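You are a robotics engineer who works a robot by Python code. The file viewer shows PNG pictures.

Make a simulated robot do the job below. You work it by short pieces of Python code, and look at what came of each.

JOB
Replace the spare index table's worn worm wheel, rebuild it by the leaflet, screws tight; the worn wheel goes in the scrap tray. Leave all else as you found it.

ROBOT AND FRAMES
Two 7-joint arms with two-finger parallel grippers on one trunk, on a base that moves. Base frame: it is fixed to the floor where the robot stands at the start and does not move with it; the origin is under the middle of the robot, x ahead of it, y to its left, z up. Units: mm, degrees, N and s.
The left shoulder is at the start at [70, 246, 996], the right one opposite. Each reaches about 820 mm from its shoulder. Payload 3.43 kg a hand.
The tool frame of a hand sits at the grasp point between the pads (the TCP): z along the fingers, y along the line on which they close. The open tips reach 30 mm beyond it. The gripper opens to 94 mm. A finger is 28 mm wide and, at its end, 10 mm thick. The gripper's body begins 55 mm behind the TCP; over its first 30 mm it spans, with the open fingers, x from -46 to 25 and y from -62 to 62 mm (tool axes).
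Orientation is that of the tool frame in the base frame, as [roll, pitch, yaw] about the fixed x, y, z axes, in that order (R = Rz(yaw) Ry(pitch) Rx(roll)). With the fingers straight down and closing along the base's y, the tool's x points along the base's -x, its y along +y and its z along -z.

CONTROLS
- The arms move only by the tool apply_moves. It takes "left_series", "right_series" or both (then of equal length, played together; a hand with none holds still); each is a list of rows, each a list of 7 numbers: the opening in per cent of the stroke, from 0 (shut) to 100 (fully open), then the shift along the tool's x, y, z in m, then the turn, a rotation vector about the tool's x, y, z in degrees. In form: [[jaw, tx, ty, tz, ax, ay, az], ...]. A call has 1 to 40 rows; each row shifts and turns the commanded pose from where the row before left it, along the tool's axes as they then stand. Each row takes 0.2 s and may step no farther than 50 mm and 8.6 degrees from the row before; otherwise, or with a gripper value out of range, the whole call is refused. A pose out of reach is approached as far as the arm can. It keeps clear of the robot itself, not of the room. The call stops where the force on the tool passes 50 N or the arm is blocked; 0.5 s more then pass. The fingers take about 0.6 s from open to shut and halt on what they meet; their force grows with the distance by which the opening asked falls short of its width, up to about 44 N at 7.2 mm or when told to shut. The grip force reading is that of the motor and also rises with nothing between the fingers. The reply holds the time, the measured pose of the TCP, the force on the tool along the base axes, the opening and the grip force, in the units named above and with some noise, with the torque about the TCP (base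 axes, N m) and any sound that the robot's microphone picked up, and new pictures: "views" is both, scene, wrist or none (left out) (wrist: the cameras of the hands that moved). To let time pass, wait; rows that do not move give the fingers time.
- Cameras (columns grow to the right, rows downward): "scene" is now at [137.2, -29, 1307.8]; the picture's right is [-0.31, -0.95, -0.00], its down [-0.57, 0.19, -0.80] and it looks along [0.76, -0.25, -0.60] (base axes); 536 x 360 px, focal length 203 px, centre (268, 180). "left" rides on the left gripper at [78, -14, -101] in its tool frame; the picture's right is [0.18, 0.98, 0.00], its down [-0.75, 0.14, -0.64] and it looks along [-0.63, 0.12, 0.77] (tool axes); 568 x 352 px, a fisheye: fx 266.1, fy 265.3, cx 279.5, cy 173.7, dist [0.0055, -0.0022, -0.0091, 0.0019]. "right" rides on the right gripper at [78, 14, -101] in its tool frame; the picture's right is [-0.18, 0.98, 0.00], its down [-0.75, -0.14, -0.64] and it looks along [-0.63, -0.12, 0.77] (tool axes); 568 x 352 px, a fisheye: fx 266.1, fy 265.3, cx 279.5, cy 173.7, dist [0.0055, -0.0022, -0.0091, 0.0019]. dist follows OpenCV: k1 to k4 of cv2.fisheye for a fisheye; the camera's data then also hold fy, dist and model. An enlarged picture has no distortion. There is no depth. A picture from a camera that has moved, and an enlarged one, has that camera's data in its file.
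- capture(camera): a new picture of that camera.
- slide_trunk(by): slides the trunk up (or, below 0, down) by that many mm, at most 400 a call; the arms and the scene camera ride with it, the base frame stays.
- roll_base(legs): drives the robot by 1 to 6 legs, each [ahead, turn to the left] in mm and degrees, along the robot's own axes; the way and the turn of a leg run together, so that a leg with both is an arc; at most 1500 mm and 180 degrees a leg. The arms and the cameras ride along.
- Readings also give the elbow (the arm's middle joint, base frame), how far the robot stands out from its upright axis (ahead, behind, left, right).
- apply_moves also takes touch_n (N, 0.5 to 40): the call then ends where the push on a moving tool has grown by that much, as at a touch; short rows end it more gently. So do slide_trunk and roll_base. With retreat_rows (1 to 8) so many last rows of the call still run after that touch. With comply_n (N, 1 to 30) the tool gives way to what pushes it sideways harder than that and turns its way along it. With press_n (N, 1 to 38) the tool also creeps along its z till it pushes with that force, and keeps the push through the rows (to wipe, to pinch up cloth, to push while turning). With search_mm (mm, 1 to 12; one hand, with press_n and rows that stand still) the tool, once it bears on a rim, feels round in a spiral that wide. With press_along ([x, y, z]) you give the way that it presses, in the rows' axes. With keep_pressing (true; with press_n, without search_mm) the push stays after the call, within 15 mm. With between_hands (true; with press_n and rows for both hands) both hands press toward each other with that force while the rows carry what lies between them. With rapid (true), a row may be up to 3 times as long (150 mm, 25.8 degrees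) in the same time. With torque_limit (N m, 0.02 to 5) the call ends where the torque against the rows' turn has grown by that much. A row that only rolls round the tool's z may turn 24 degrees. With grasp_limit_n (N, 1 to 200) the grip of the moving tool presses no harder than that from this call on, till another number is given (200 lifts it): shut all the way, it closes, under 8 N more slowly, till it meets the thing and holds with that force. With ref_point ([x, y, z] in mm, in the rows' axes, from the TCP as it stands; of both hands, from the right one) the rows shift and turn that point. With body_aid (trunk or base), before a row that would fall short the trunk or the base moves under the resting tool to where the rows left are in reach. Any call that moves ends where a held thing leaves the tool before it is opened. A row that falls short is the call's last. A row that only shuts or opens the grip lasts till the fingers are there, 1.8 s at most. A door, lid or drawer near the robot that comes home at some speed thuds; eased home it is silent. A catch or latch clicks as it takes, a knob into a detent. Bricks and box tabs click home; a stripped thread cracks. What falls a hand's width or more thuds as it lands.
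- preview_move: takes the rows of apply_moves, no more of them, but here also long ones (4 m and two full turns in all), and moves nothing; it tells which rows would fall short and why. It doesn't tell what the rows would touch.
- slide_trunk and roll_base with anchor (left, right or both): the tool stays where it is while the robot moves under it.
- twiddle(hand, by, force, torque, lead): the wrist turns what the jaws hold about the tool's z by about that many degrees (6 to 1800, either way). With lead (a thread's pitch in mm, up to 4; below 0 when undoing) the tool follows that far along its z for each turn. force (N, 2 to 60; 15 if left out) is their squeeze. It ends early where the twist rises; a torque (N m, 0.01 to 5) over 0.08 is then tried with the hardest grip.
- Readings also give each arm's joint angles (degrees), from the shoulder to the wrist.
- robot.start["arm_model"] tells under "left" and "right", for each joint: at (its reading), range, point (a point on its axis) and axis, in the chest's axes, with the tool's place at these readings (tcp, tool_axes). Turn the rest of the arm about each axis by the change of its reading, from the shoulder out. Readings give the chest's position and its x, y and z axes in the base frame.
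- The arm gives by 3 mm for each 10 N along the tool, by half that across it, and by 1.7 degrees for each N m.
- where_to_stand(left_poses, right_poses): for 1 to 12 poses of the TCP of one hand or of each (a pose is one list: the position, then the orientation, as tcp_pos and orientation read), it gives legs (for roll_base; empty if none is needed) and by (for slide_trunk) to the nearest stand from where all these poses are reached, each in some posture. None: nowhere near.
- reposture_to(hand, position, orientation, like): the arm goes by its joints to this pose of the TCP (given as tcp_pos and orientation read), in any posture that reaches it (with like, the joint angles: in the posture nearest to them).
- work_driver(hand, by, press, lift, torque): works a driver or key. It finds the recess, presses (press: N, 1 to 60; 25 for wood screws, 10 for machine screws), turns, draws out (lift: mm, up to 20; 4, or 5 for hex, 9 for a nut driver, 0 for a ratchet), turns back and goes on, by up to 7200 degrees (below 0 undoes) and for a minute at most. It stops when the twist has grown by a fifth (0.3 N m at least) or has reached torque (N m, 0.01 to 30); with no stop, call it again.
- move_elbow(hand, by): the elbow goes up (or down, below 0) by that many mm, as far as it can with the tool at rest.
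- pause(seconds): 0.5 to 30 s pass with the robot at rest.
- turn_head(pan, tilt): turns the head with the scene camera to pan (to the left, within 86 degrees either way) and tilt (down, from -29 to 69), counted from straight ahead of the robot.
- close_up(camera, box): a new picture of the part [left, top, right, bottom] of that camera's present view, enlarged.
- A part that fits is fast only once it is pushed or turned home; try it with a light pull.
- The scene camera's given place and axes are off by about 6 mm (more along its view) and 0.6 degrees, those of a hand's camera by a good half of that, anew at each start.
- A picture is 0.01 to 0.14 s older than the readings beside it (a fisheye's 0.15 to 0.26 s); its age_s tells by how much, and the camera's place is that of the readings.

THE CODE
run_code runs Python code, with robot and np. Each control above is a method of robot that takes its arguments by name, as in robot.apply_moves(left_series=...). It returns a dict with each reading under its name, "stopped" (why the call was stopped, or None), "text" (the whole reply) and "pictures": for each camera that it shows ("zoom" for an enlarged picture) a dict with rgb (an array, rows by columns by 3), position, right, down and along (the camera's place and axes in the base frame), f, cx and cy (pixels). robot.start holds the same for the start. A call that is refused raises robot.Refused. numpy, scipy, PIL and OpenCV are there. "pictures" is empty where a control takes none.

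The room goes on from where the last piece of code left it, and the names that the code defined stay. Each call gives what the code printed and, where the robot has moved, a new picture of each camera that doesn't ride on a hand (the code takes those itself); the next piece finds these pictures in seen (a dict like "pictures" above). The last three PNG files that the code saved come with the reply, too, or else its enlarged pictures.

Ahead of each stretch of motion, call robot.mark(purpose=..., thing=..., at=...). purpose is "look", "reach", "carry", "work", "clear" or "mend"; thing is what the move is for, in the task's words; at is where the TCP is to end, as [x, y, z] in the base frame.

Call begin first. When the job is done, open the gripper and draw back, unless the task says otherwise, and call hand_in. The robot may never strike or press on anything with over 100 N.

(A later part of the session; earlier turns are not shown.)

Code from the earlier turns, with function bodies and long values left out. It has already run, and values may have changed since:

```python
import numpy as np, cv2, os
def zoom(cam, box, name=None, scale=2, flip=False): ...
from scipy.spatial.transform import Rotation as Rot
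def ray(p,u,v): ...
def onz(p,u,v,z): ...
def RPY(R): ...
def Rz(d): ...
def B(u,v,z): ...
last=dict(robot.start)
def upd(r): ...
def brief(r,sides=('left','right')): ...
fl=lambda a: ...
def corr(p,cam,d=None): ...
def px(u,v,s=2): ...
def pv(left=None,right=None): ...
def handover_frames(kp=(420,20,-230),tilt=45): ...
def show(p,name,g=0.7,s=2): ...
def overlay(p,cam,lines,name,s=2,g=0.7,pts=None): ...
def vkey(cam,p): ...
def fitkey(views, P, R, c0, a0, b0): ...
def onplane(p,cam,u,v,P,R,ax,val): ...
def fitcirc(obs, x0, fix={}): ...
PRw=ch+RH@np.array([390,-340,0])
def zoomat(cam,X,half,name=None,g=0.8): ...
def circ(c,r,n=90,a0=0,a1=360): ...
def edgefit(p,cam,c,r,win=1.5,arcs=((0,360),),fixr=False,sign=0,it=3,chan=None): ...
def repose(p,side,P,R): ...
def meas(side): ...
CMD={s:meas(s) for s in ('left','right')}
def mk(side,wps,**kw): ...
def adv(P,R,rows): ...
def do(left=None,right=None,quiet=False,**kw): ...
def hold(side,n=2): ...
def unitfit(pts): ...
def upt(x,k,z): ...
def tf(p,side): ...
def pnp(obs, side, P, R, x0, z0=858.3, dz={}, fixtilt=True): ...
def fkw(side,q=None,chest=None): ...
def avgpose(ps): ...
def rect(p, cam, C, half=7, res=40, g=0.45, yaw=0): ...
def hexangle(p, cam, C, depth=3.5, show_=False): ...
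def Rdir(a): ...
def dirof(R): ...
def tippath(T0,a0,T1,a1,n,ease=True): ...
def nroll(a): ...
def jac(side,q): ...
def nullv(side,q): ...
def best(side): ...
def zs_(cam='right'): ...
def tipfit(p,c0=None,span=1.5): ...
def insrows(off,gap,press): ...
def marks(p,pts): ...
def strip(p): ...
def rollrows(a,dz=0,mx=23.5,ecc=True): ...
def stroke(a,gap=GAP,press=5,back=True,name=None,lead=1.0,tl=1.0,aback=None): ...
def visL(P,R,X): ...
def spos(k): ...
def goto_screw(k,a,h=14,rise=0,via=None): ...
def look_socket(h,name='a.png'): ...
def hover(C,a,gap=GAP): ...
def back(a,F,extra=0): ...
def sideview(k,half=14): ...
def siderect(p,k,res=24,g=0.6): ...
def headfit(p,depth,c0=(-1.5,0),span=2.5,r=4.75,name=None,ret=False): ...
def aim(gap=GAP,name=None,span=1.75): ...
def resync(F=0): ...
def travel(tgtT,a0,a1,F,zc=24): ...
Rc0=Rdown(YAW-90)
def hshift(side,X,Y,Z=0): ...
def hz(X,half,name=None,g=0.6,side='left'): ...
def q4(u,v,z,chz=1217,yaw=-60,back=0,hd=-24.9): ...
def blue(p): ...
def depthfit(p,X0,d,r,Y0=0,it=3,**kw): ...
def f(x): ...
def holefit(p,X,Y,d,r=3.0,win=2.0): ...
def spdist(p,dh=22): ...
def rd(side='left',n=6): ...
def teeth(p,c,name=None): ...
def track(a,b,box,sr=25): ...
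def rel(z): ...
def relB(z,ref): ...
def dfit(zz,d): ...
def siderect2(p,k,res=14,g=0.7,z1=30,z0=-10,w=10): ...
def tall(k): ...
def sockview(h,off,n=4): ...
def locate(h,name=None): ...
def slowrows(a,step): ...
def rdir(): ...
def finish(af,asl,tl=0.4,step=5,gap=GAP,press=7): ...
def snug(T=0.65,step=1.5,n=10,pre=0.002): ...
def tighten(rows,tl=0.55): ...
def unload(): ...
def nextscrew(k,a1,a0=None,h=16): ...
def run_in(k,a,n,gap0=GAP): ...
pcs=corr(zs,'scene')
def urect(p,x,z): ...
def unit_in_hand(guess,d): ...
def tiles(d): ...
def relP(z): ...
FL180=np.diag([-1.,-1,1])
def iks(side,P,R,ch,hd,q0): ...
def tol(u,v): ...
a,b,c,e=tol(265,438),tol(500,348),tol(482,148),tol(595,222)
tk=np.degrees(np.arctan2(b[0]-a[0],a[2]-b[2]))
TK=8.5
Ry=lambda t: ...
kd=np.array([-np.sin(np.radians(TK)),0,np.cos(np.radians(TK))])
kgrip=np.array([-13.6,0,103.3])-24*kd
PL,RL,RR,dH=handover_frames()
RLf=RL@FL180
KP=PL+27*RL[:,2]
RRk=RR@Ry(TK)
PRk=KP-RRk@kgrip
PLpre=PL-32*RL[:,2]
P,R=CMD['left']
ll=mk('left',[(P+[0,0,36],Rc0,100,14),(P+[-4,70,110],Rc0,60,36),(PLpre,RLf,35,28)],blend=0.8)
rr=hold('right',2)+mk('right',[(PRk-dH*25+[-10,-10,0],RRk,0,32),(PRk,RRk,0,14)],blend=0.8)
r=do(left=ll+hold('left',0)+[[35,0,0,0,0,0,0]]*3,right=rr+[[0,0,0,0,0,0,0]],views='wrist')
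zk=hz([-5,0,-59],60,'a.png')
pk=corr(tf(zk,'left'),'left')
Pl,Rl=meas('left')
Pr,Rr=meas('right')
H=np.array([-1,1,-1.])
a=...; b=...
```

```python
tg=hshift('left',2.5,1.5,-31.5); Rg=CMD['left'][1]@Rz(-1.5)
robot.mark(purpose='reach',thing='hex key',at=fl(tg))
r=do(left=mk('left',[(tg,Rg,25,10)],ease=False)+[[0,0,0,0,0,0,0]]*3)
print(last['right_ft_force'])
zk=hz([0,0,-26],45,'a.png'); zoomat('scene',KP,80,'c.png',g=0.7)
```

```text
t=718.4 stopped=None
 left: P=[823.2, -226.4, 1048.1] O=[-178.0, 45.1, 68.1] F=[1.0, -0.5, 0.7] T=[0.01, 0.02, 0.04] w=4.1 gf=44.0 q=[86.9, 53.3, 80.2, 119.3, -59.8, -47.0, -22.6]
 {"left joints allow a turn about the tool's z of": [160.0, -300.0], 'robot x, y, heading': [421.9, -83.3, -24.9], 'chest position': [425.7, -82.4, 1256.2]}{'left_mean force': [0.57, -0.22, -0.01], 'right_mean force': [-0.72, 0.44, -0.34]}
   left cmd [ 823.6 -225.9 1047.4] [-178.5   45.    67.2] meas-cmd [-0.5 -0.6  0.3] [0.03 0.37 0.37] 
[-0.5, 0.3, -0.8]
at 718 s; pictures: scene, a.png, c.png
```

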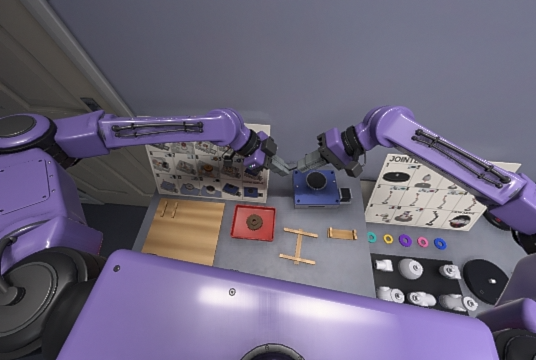

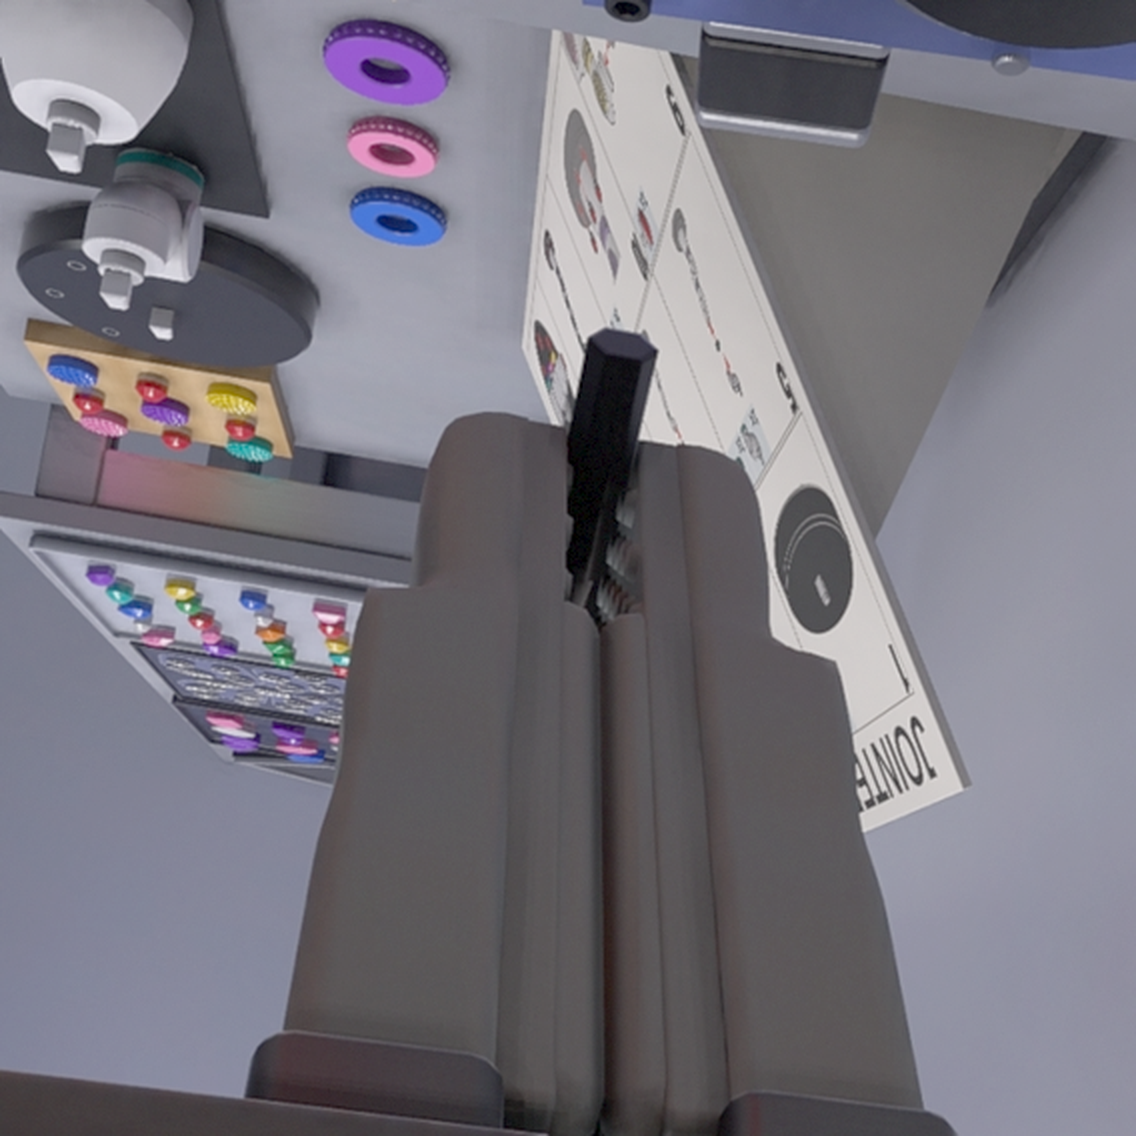

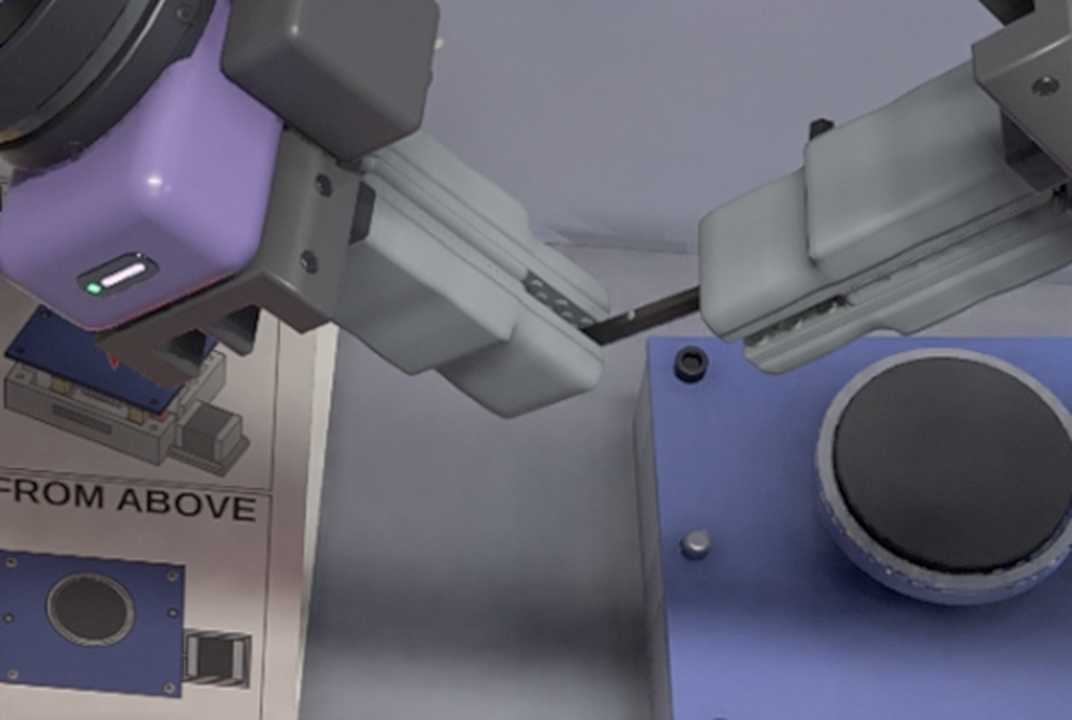

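```python
robot.mark(purpose='clear',thing='hex key',at=fl(CMD['right'][0]-dH*50))
v=-kd*0.002
r=do(right=[[0,float(v[0]),0,float(v[2]),0,0,0]]+hold('right',3),quiet=True)
fL=np.dot(r['left_mean force'],dH); fR=np.dot(r['right_mean force'],dH); print(fL,fR,r['left_mean force'],r['right_mean force'])
if fR>1.5 and fL<-1.5:
    r=do(right=[[35,0,0,0,0,0,0]],quiet=True); print(r['right_grip_width'],r['left_grip_width'])
    zk=hz([0,0,-26],45,'a.png'); zoomat('scene',KP,80,'c.png',g=0.7)
```

```text
-2.676627646099389 3.0686500315322522 [0.26, -2.1, 1.99] [0.11, 2.33, -2.18]
33.3 4.1
at 720 s; pictures: scene, a.png, c.png
```

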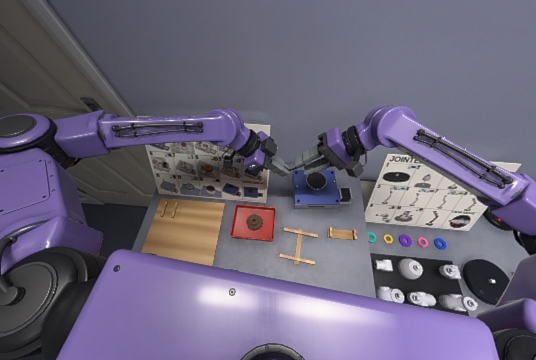

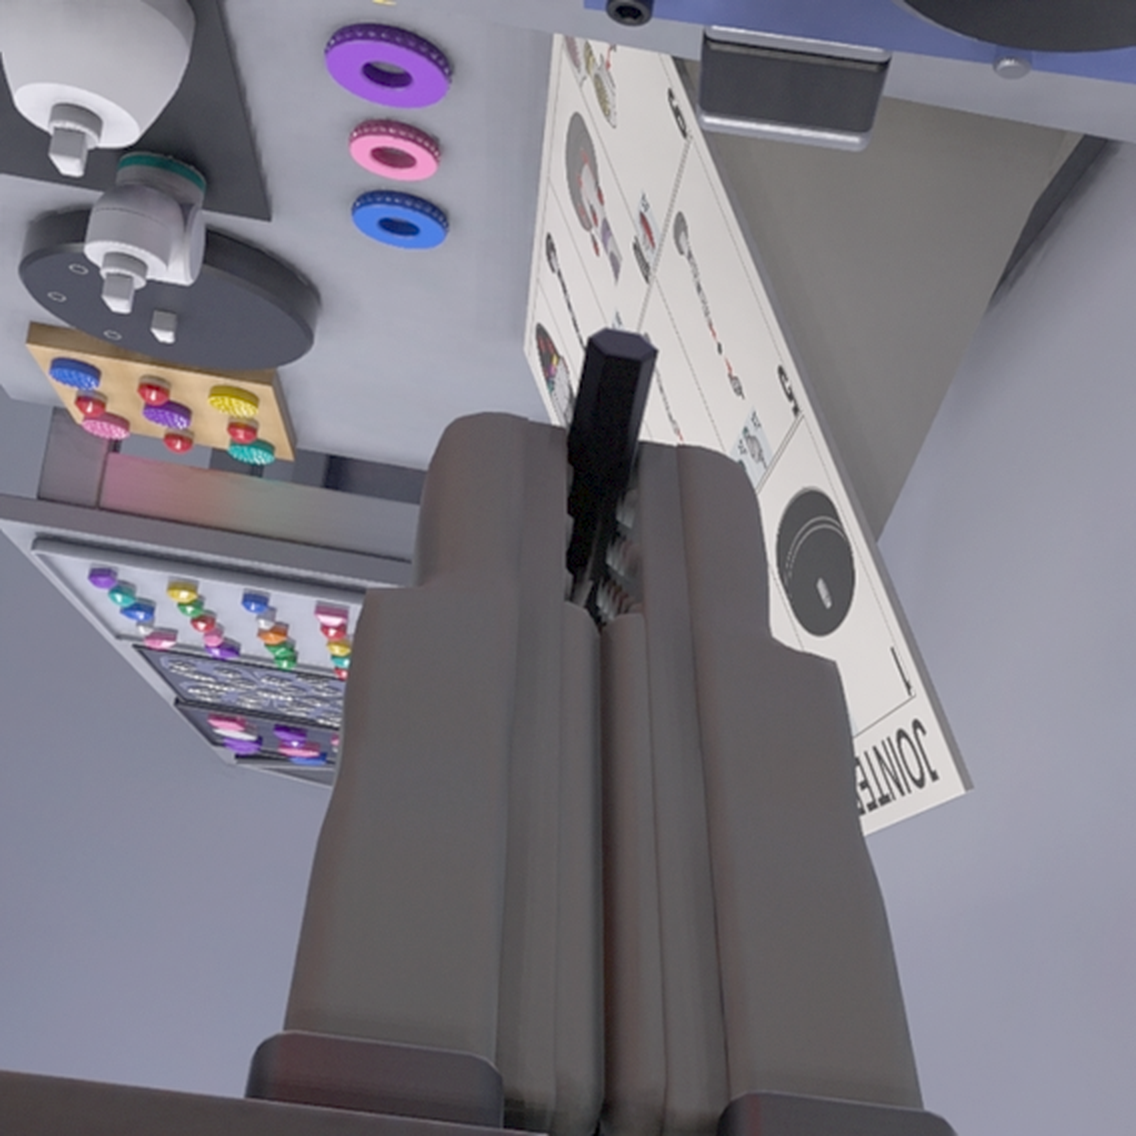

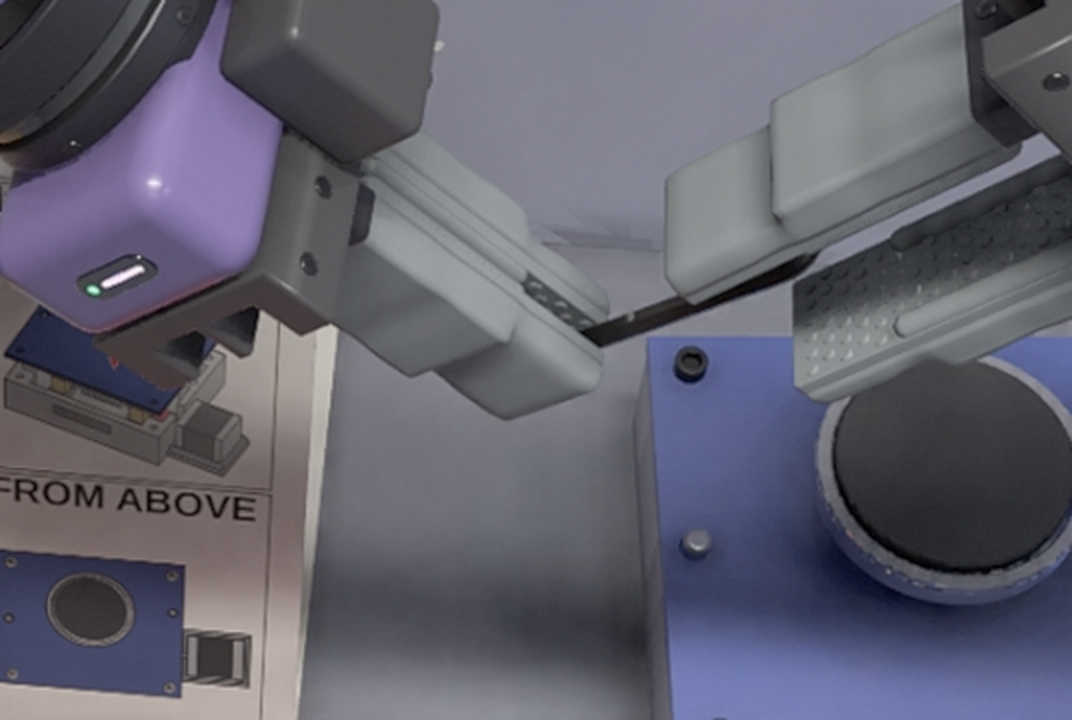

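```python
Play=np.array([497.6,-392.4,830.0]); Rlay=Rdir(216.9)
w=robot.where_to_stand(left_poses=[fl(Play)+fl(RPY(Rlay)),fl(Play+[0,0,80])+fl(RPY(Rlay))]); print(w['text'][:400])
TURN=-30; c0=np.array([421.9,-83.3,0]); Rb=Rz(-TURN)
Phov=c0+Rb@(Play-c0)+[0,0,105]; Rhov=Rb@Rlay
P,R=CMD['left']
Rmid=Rdir(-20)@Rot.from_euler('y',-12,degrees=True).as_matrix()
ll=hold('left',3)+mk('left',[((P+Phov)/2+[-10,10,10],Rmid,0,30),(Phov,Rhov,0,30)],w=8.2)
P,R=CMD['right']; RPk=(PRw+[0,0,20],Rdir(170))
rr=mk('right',[(P-dH*55,R,35,20),(RPk[0],RPk[1],60,34)],blend=0.7)
print(len(ll),len(rr),Phov.round(),RPY(Rmid).round(),RPY(Rhov).round()); ok=pv(left=ll,right=rr)
```

```text
legs: [[0.0, -15.0]]
by: -100.0
28 13 [ 642. -313.  935.] [180.  12. -20.] [-180.    0. -113.]
preview 28 rows: every row is in reach
at 720 s; pictures: scene
```

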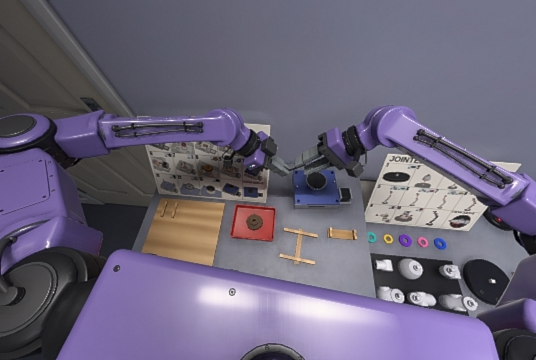

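```python
if pv(left=ll+[[0,0,0,0.036,0,0,0]]*3,right=rr):
    robot.mark(purpose='carry',thing='hex key',at=fl(Play))
    r=do(left=ll,right=rr); print(r['left_elbow'],r['right_elbow'],r['stands out'])
    zk=hz([0,0,-26],70,'a.png'); zoomat('scene',meas('left')[0]+[0,0,-20],120,'c.png',g=0.7)
```

```text
preview 31 rows: every row is in reach
t=725.9 stopped=None
 left: P=[642.7, -314.9, 935.4] O=[179.7, 0.0, -112.7] F=[0.5, 0.3, -0.9] T=[0.0, 0.0, -0.01] w=4.1 gf=44.4 q=[74.1, -1.8, 79.8, 99.2, -76.1, -100.2, -133.5]
 right: P=[637.4, -556.8, 1060.4] O=[179.7, -0.1, 169.6] F=[0.2, -0.3, -0.1] T=[0.01, 0.02, 0.0] w=55.7 gf=0.1 q=[79.2, 86.9, 99.8, 126.7, -55.8, -108.9, 60.3]
 {"left joints allow a turn about the tool's z of": [40.0, -320.0], "right joints allow a turn about the tool's z of": [110.0, -230.0], 'robot x, y, heading': [421.9, -83.3, -24.9], 'chest position': [425.5, -82.7, 1256.3]}
   left cmd [ 642.  -313.1  935. ] [-180.     0.  -113.1] meas-cmd [ 0.3 -1.9  0.5] [0.07 0.3  0.37] 
   right cmd [ 637.6 -554.9 1060. ] [180.   0. 170.] meas-cmd [-0.9 -1.3  0.6] [ 0.33  0.15 -0.32] 
[827.5, -38.4, 1174.5] [309.7, -610.1, 1251.0] [446.0, 272.0, 309.0, 601.0]
at 726 s; pictures: scene, a.png, c.png
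```

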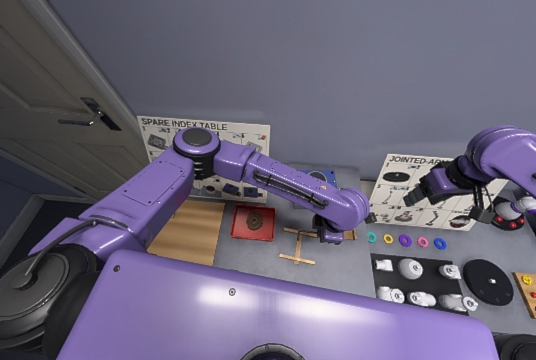

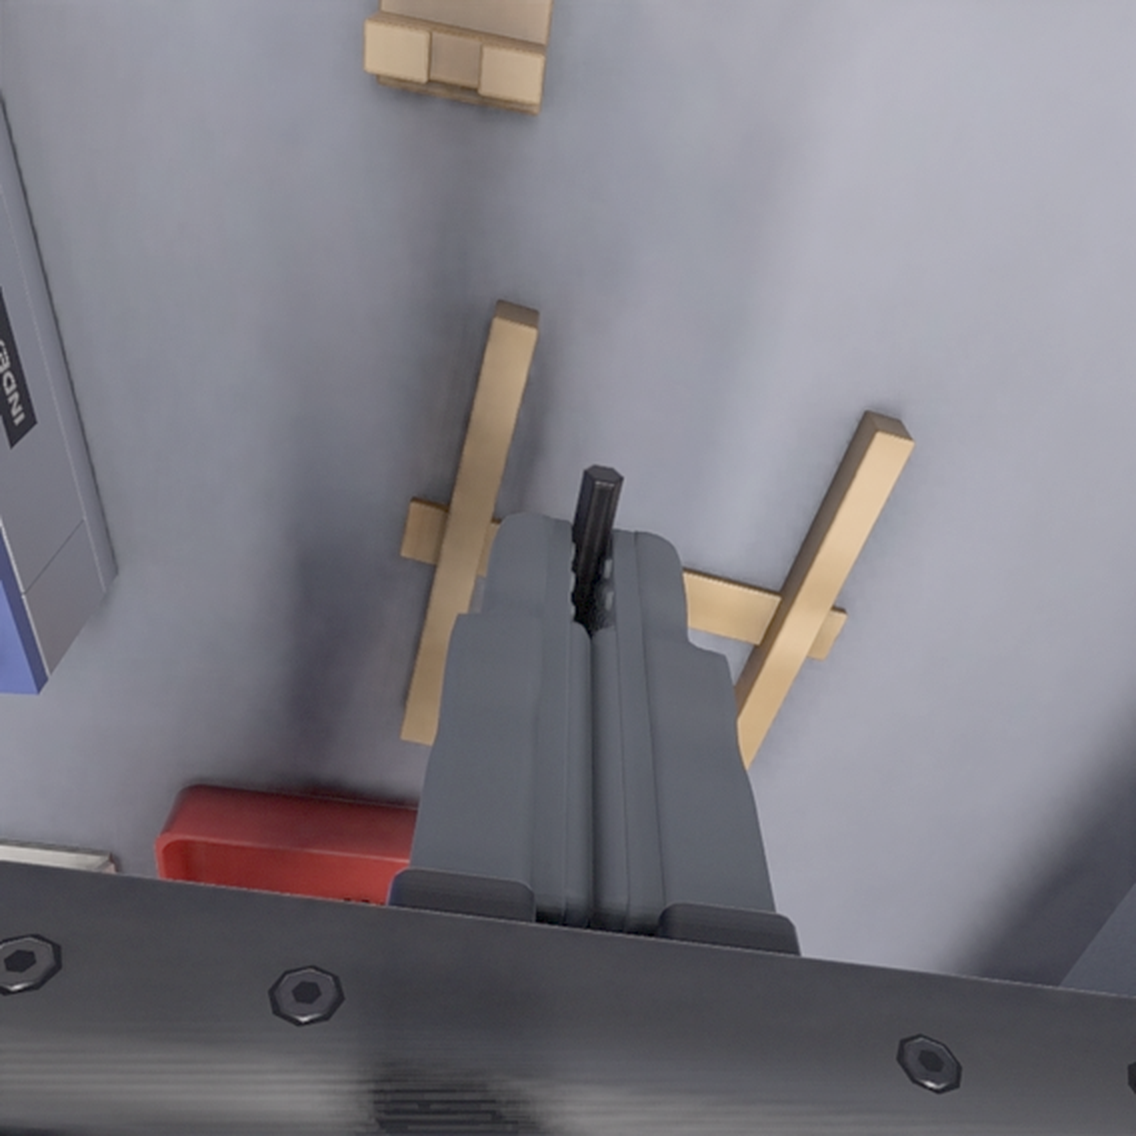

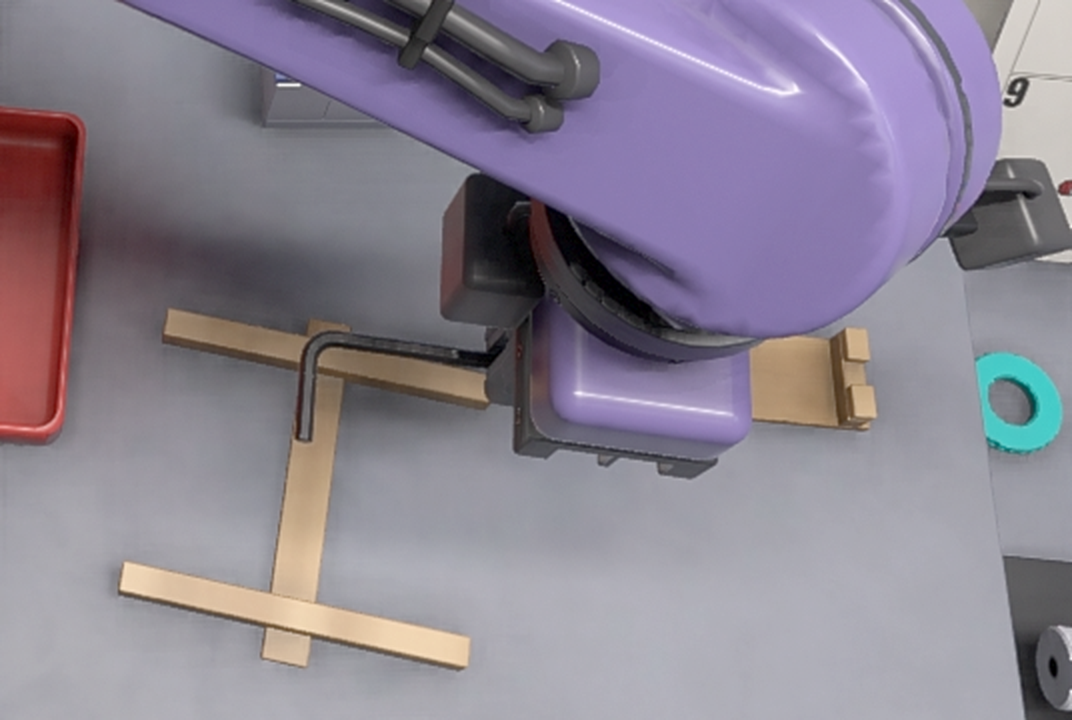

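```python
robot.mark(purpose='carry',thing='hex key',at=fl(Play+[0,0,105]))
r=upd(robot.roll_base(legs=[[0,-30]])); brief(r)
for s in ('left','right'): CMD[s]=meas(s)
print(CMD['left'][0]-Play,RPY(CMD['left'][1]))
pl=robot.capture(camera='left')['pictures']['left']
tipO=np.array([478.3,-406.6,802.5]); e1=Rz(36.9)[:,0]; e2=Rz(126.9)[:,0]
keyO=[tipO,tipO+93*e1,tipO+93*e1+33*e2]
ps=r['pictures']['scene']; overlay(ps,'scene',[keyO,[B(489,-268,800),B(1028,-268,800)],[B(744,32,816),B(731,-86,816)],[B(656,43,816),B(642,-75,816)]],'a.png')
overlay(pl,'left',[keyO,[B(489+i*20,-268,800) for i in range(25)],[B(489,-268+20*i,800) for i in range(15)]],'b.png')
```

```text
t=727.9 stopped=None
 left: P=[496.7, -391.7, 934.1] O=[179.9, -0.1, -142.9] F=[-0.3, 0.0, -0.2] T=[-0.01, 0.01, -0.01] w=4.1 gf=44.0 q=[74.1, -1.9, 79.6, 99.4, -76.6, -100.0, -133.7]
 right: P=[370.9, -597.9, 1059.9] O=[179.8, -0.2, 139.7] F=[0.9, -0.3, -0.1] T=[0.01, 0.0, 0.01] w=55.7 gf=0.1 q=[79.2, 87.0, 99.7, 126.6, -55.8, -108.8, 60.1]
 {'robot x, y, heading': [421.4, -84.2, -54.7], 'chest position': [425.0, -80.9, 1258.3]}
[  0.2    0.93 103.67] [ 179.95   -0.15 -142.95]
at 728 s; pictures: scene, a.png, b.png
```

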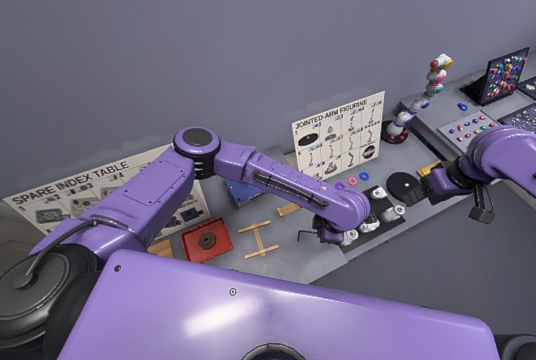

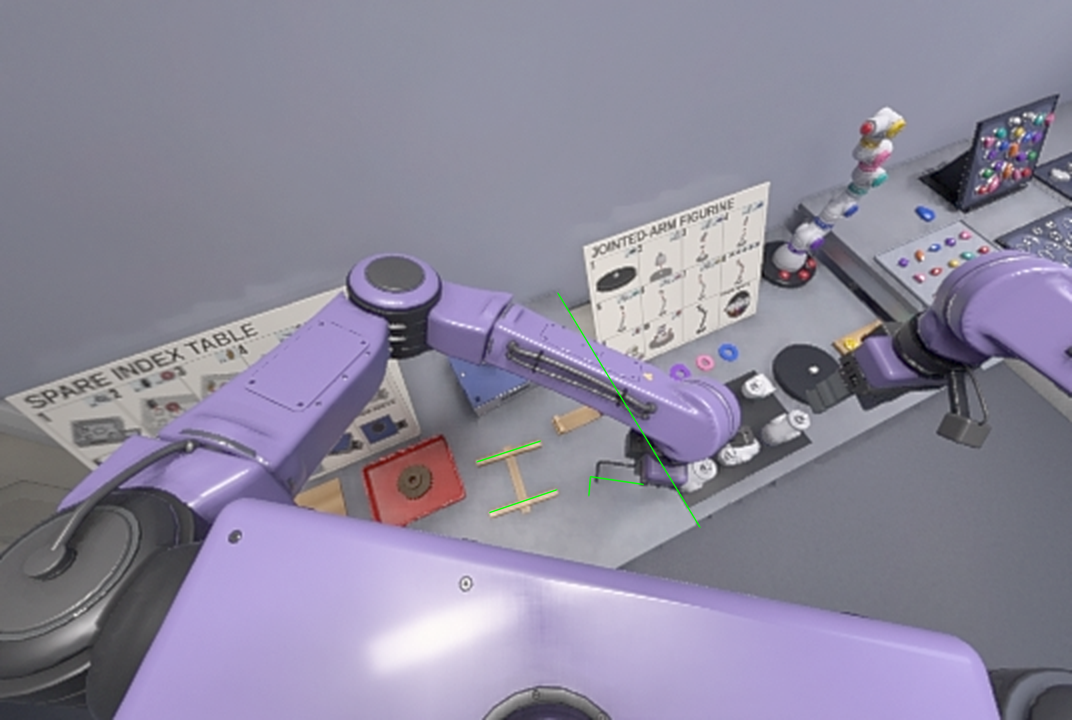

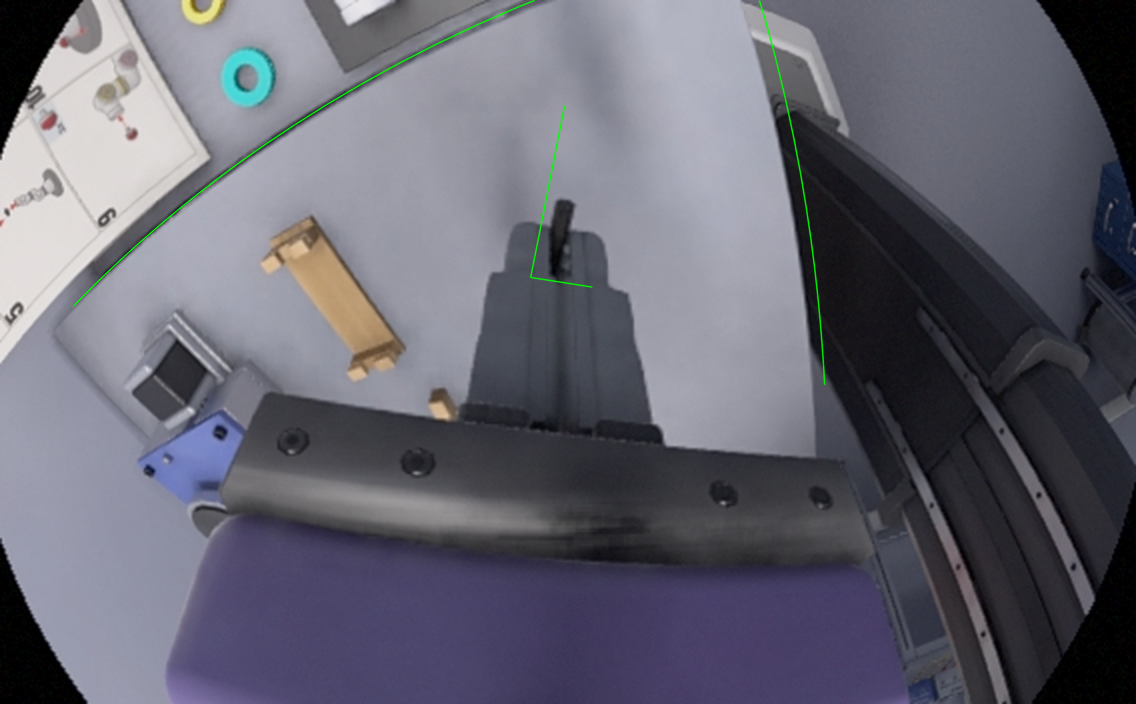

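```python
robot.mark(purpose='carry',thing='hex key',at=fl(Play))
rows=mk('left',[(Play+[0,0,30],Rlay,0,26),(Play+[0,0,9],Rlay,0,12)],blend=0.7)
if pv(left=rows):
    r=do(left=rows,quiet=True)
    r=do(left=[[0,0,0,0.0025,0,0,0]]*6,touch_n=2.5)
    zk=hz([0,0,-26],45,'a.png'); zoomat('scene',Play+[20,20,-20],90,'c.png',g=0.7)
```

```text
preview 6 rows: every row is in reach
t=731.2 stopped=stopped in row 6 (left hand): the force on the tool changed by as much as was asked; the commanded pose now lies on the row's line, as far along as the tool got
 left: P=[494.6, -393.7, 830.1] O=[179.9, 0.0, -142.9] F=[0.1, 0.3, 1.2] T=[-0.01, -0.05, 0.0] w=4.1 gf=43.8 q=[63.2, -4.0, 72.3, 87.7, -90.7, -89.3, -142.4]
 {"left joints allow a turn about the tool's z of": [30.0, -310.0], 'robot x, y, heading': [421.4, -84.2, -54.7], 'chest position': [424.6, -82.4, 1257.4], 'stopped in row 6 (left hand)': "the force on the tool changed by as much as was asked; the commanded pose now lies on the row's line, as far along as the tool got"}
   left cmd [ 495.  -393.   830.1] [ 179.9   -0.  -142.9] meas-cmd [0. 0. 0.] [0. 0. 0.] (reset)
at 731 s; pictures: scene, a.png, c.png
```

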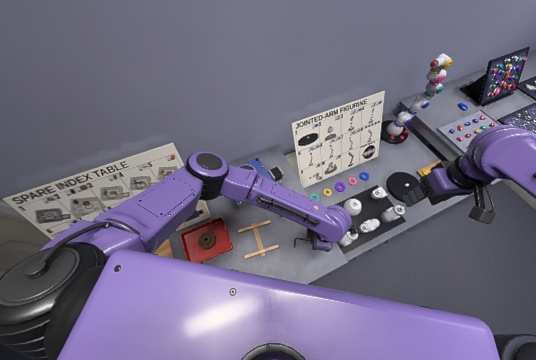

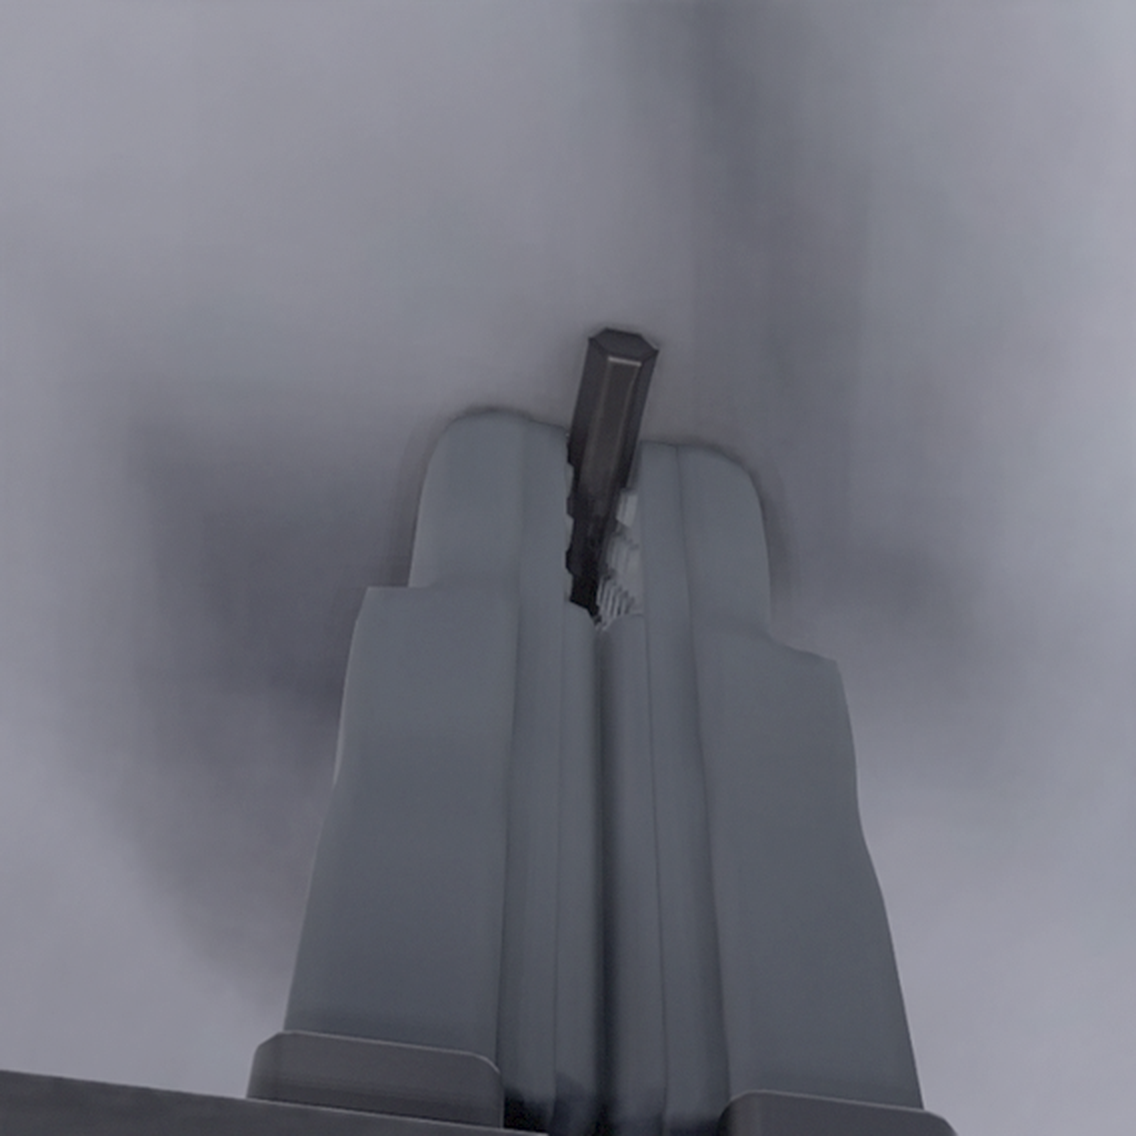

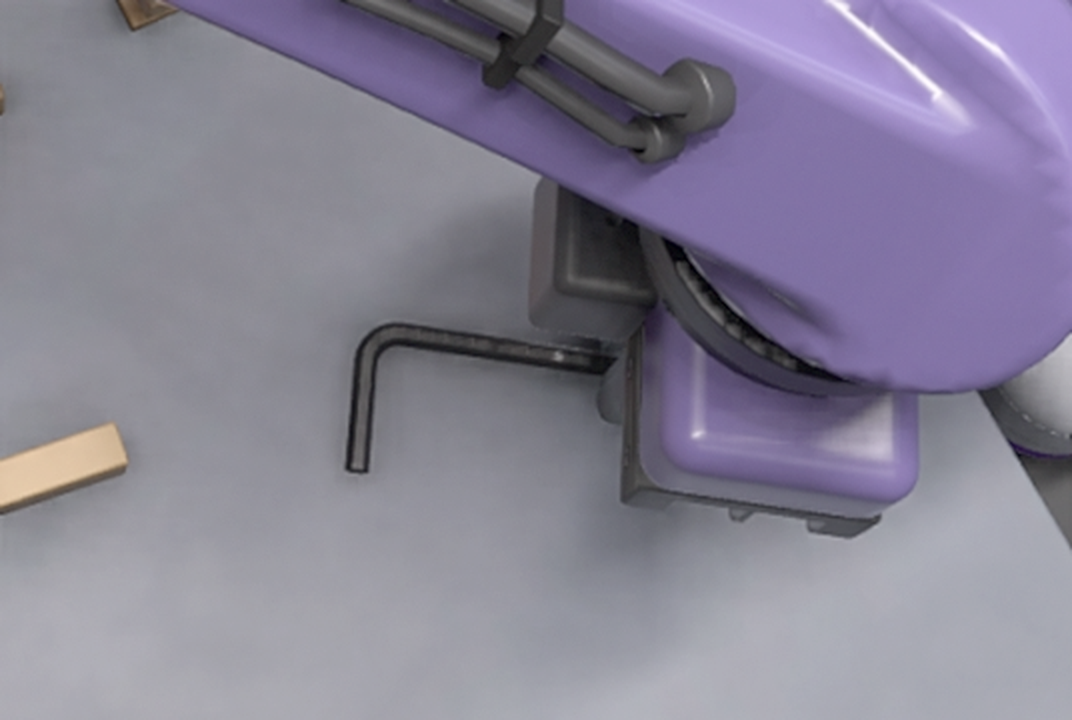

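```python
tg=CMD['left'][0]+[45,25,150]
robot.mark(purpose='clear',thing='hex key',at=fl(tg))
r=do(left=[[30,0,0,-0.0005,0,0,0]],quiet=True)
P,R=CMD['left']
rows=mk('left',[(P+[0,0,30],R,40,15),(tg,R,100,32)],blend=0.7)
if pv(left=rows): r=do(left=rows+[[100,0,0,0,0,0,0]],views='wrist')
pl=robot.capture(camera='left')['pictures']['left']; overlay(pl,'left',[keyO],'a.png')
zoom('scene',[130,130,370,290],'b.png')
zoomat('left',[822,-378,850],130,'c.png')
```

```text
preview 8 rows: every row is in reach
t=734.0 stopped=None
 left: P=[541.4, -368.3, 979.4] O=[-179.8, 0.0, -142.8] F=[0.0, -0.4, -0.2] T=[0.05, 0.03, 0.02] w=93.8 gf=0.1 q=[81.2, 8.1, 81.7, 111.6, -70.3, -101.7, -131.8]
 {"left joints allow a turn about the tool's z of": [40.0, -330.0], 'robot x, y, heading': [421.4, -84.2, -54.7], 'chest position': [424.4, -82.5, 1257.5]}
   left cmd [ 540.  -368.   980.1] [ 179.9   -0.  -142.9] meas-cmd [ 1.5 -0.6 -0.3] [-0.22 -0.18  0.08]
at 734 s; pictures: scene, a.png, b.png, c.png
```

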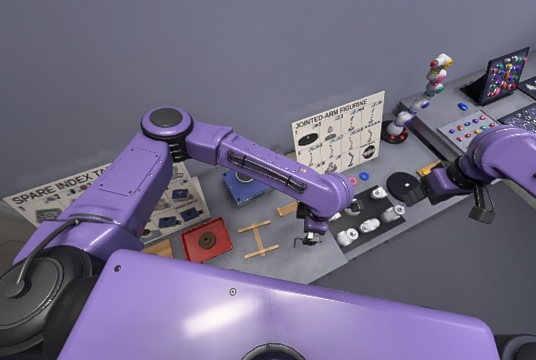

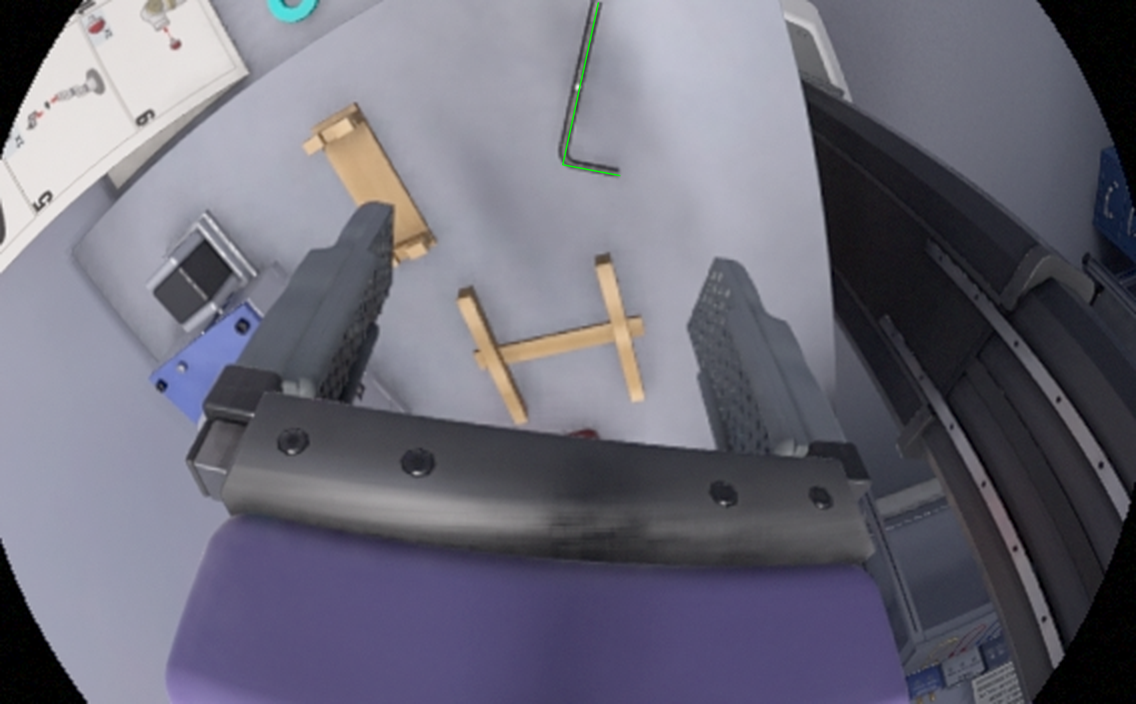

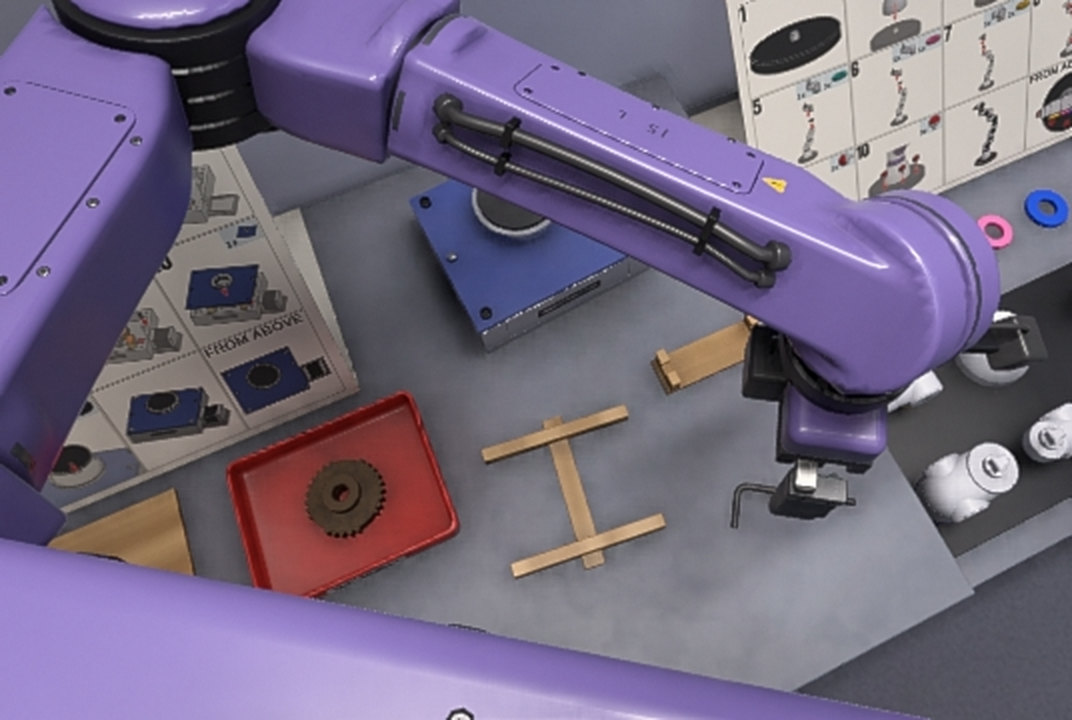

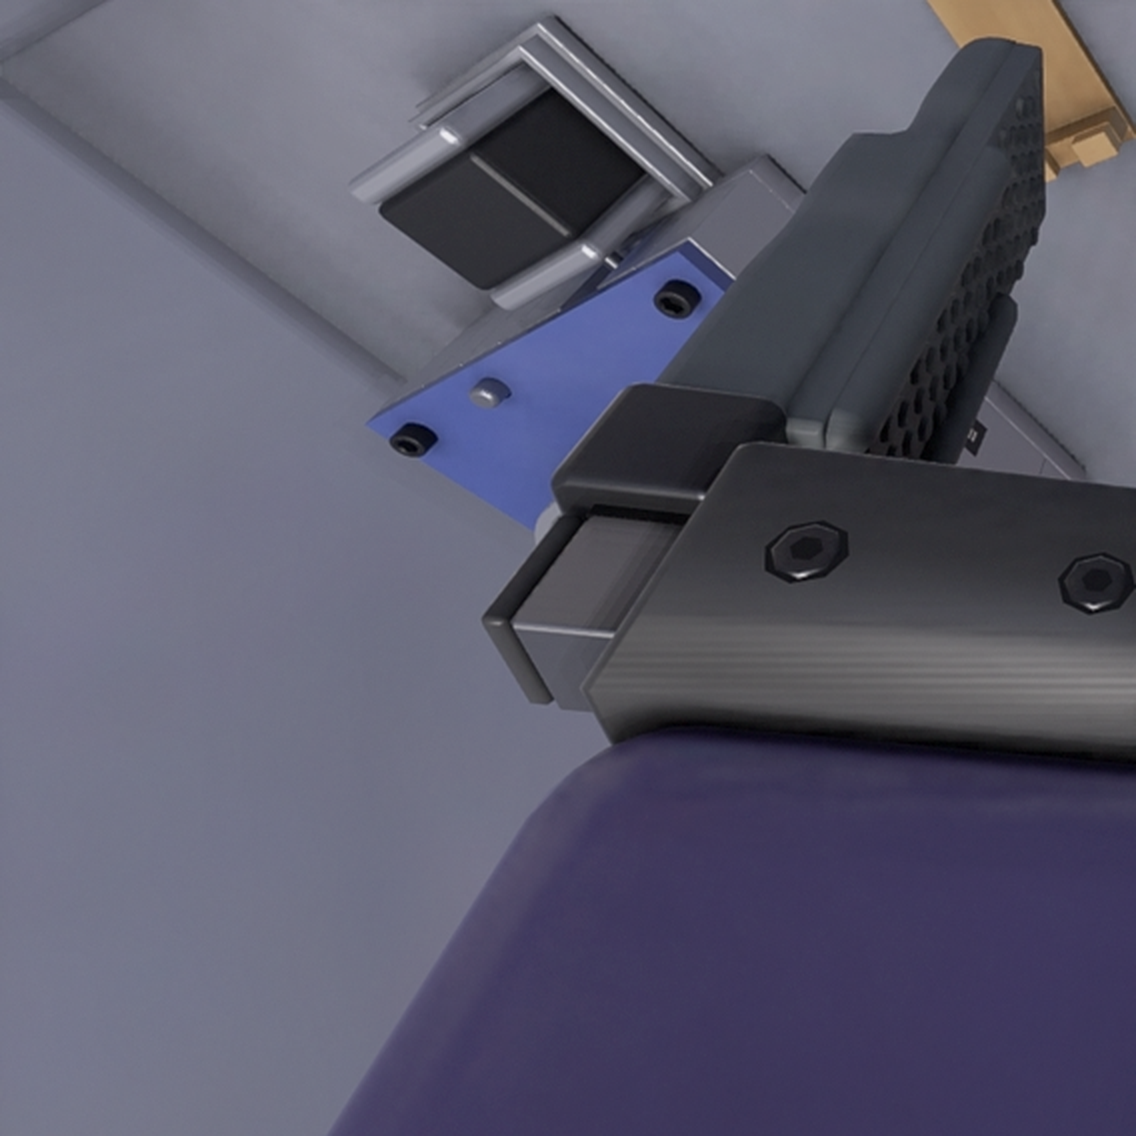

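Request:
hand_in()

```text
Handed in.
```

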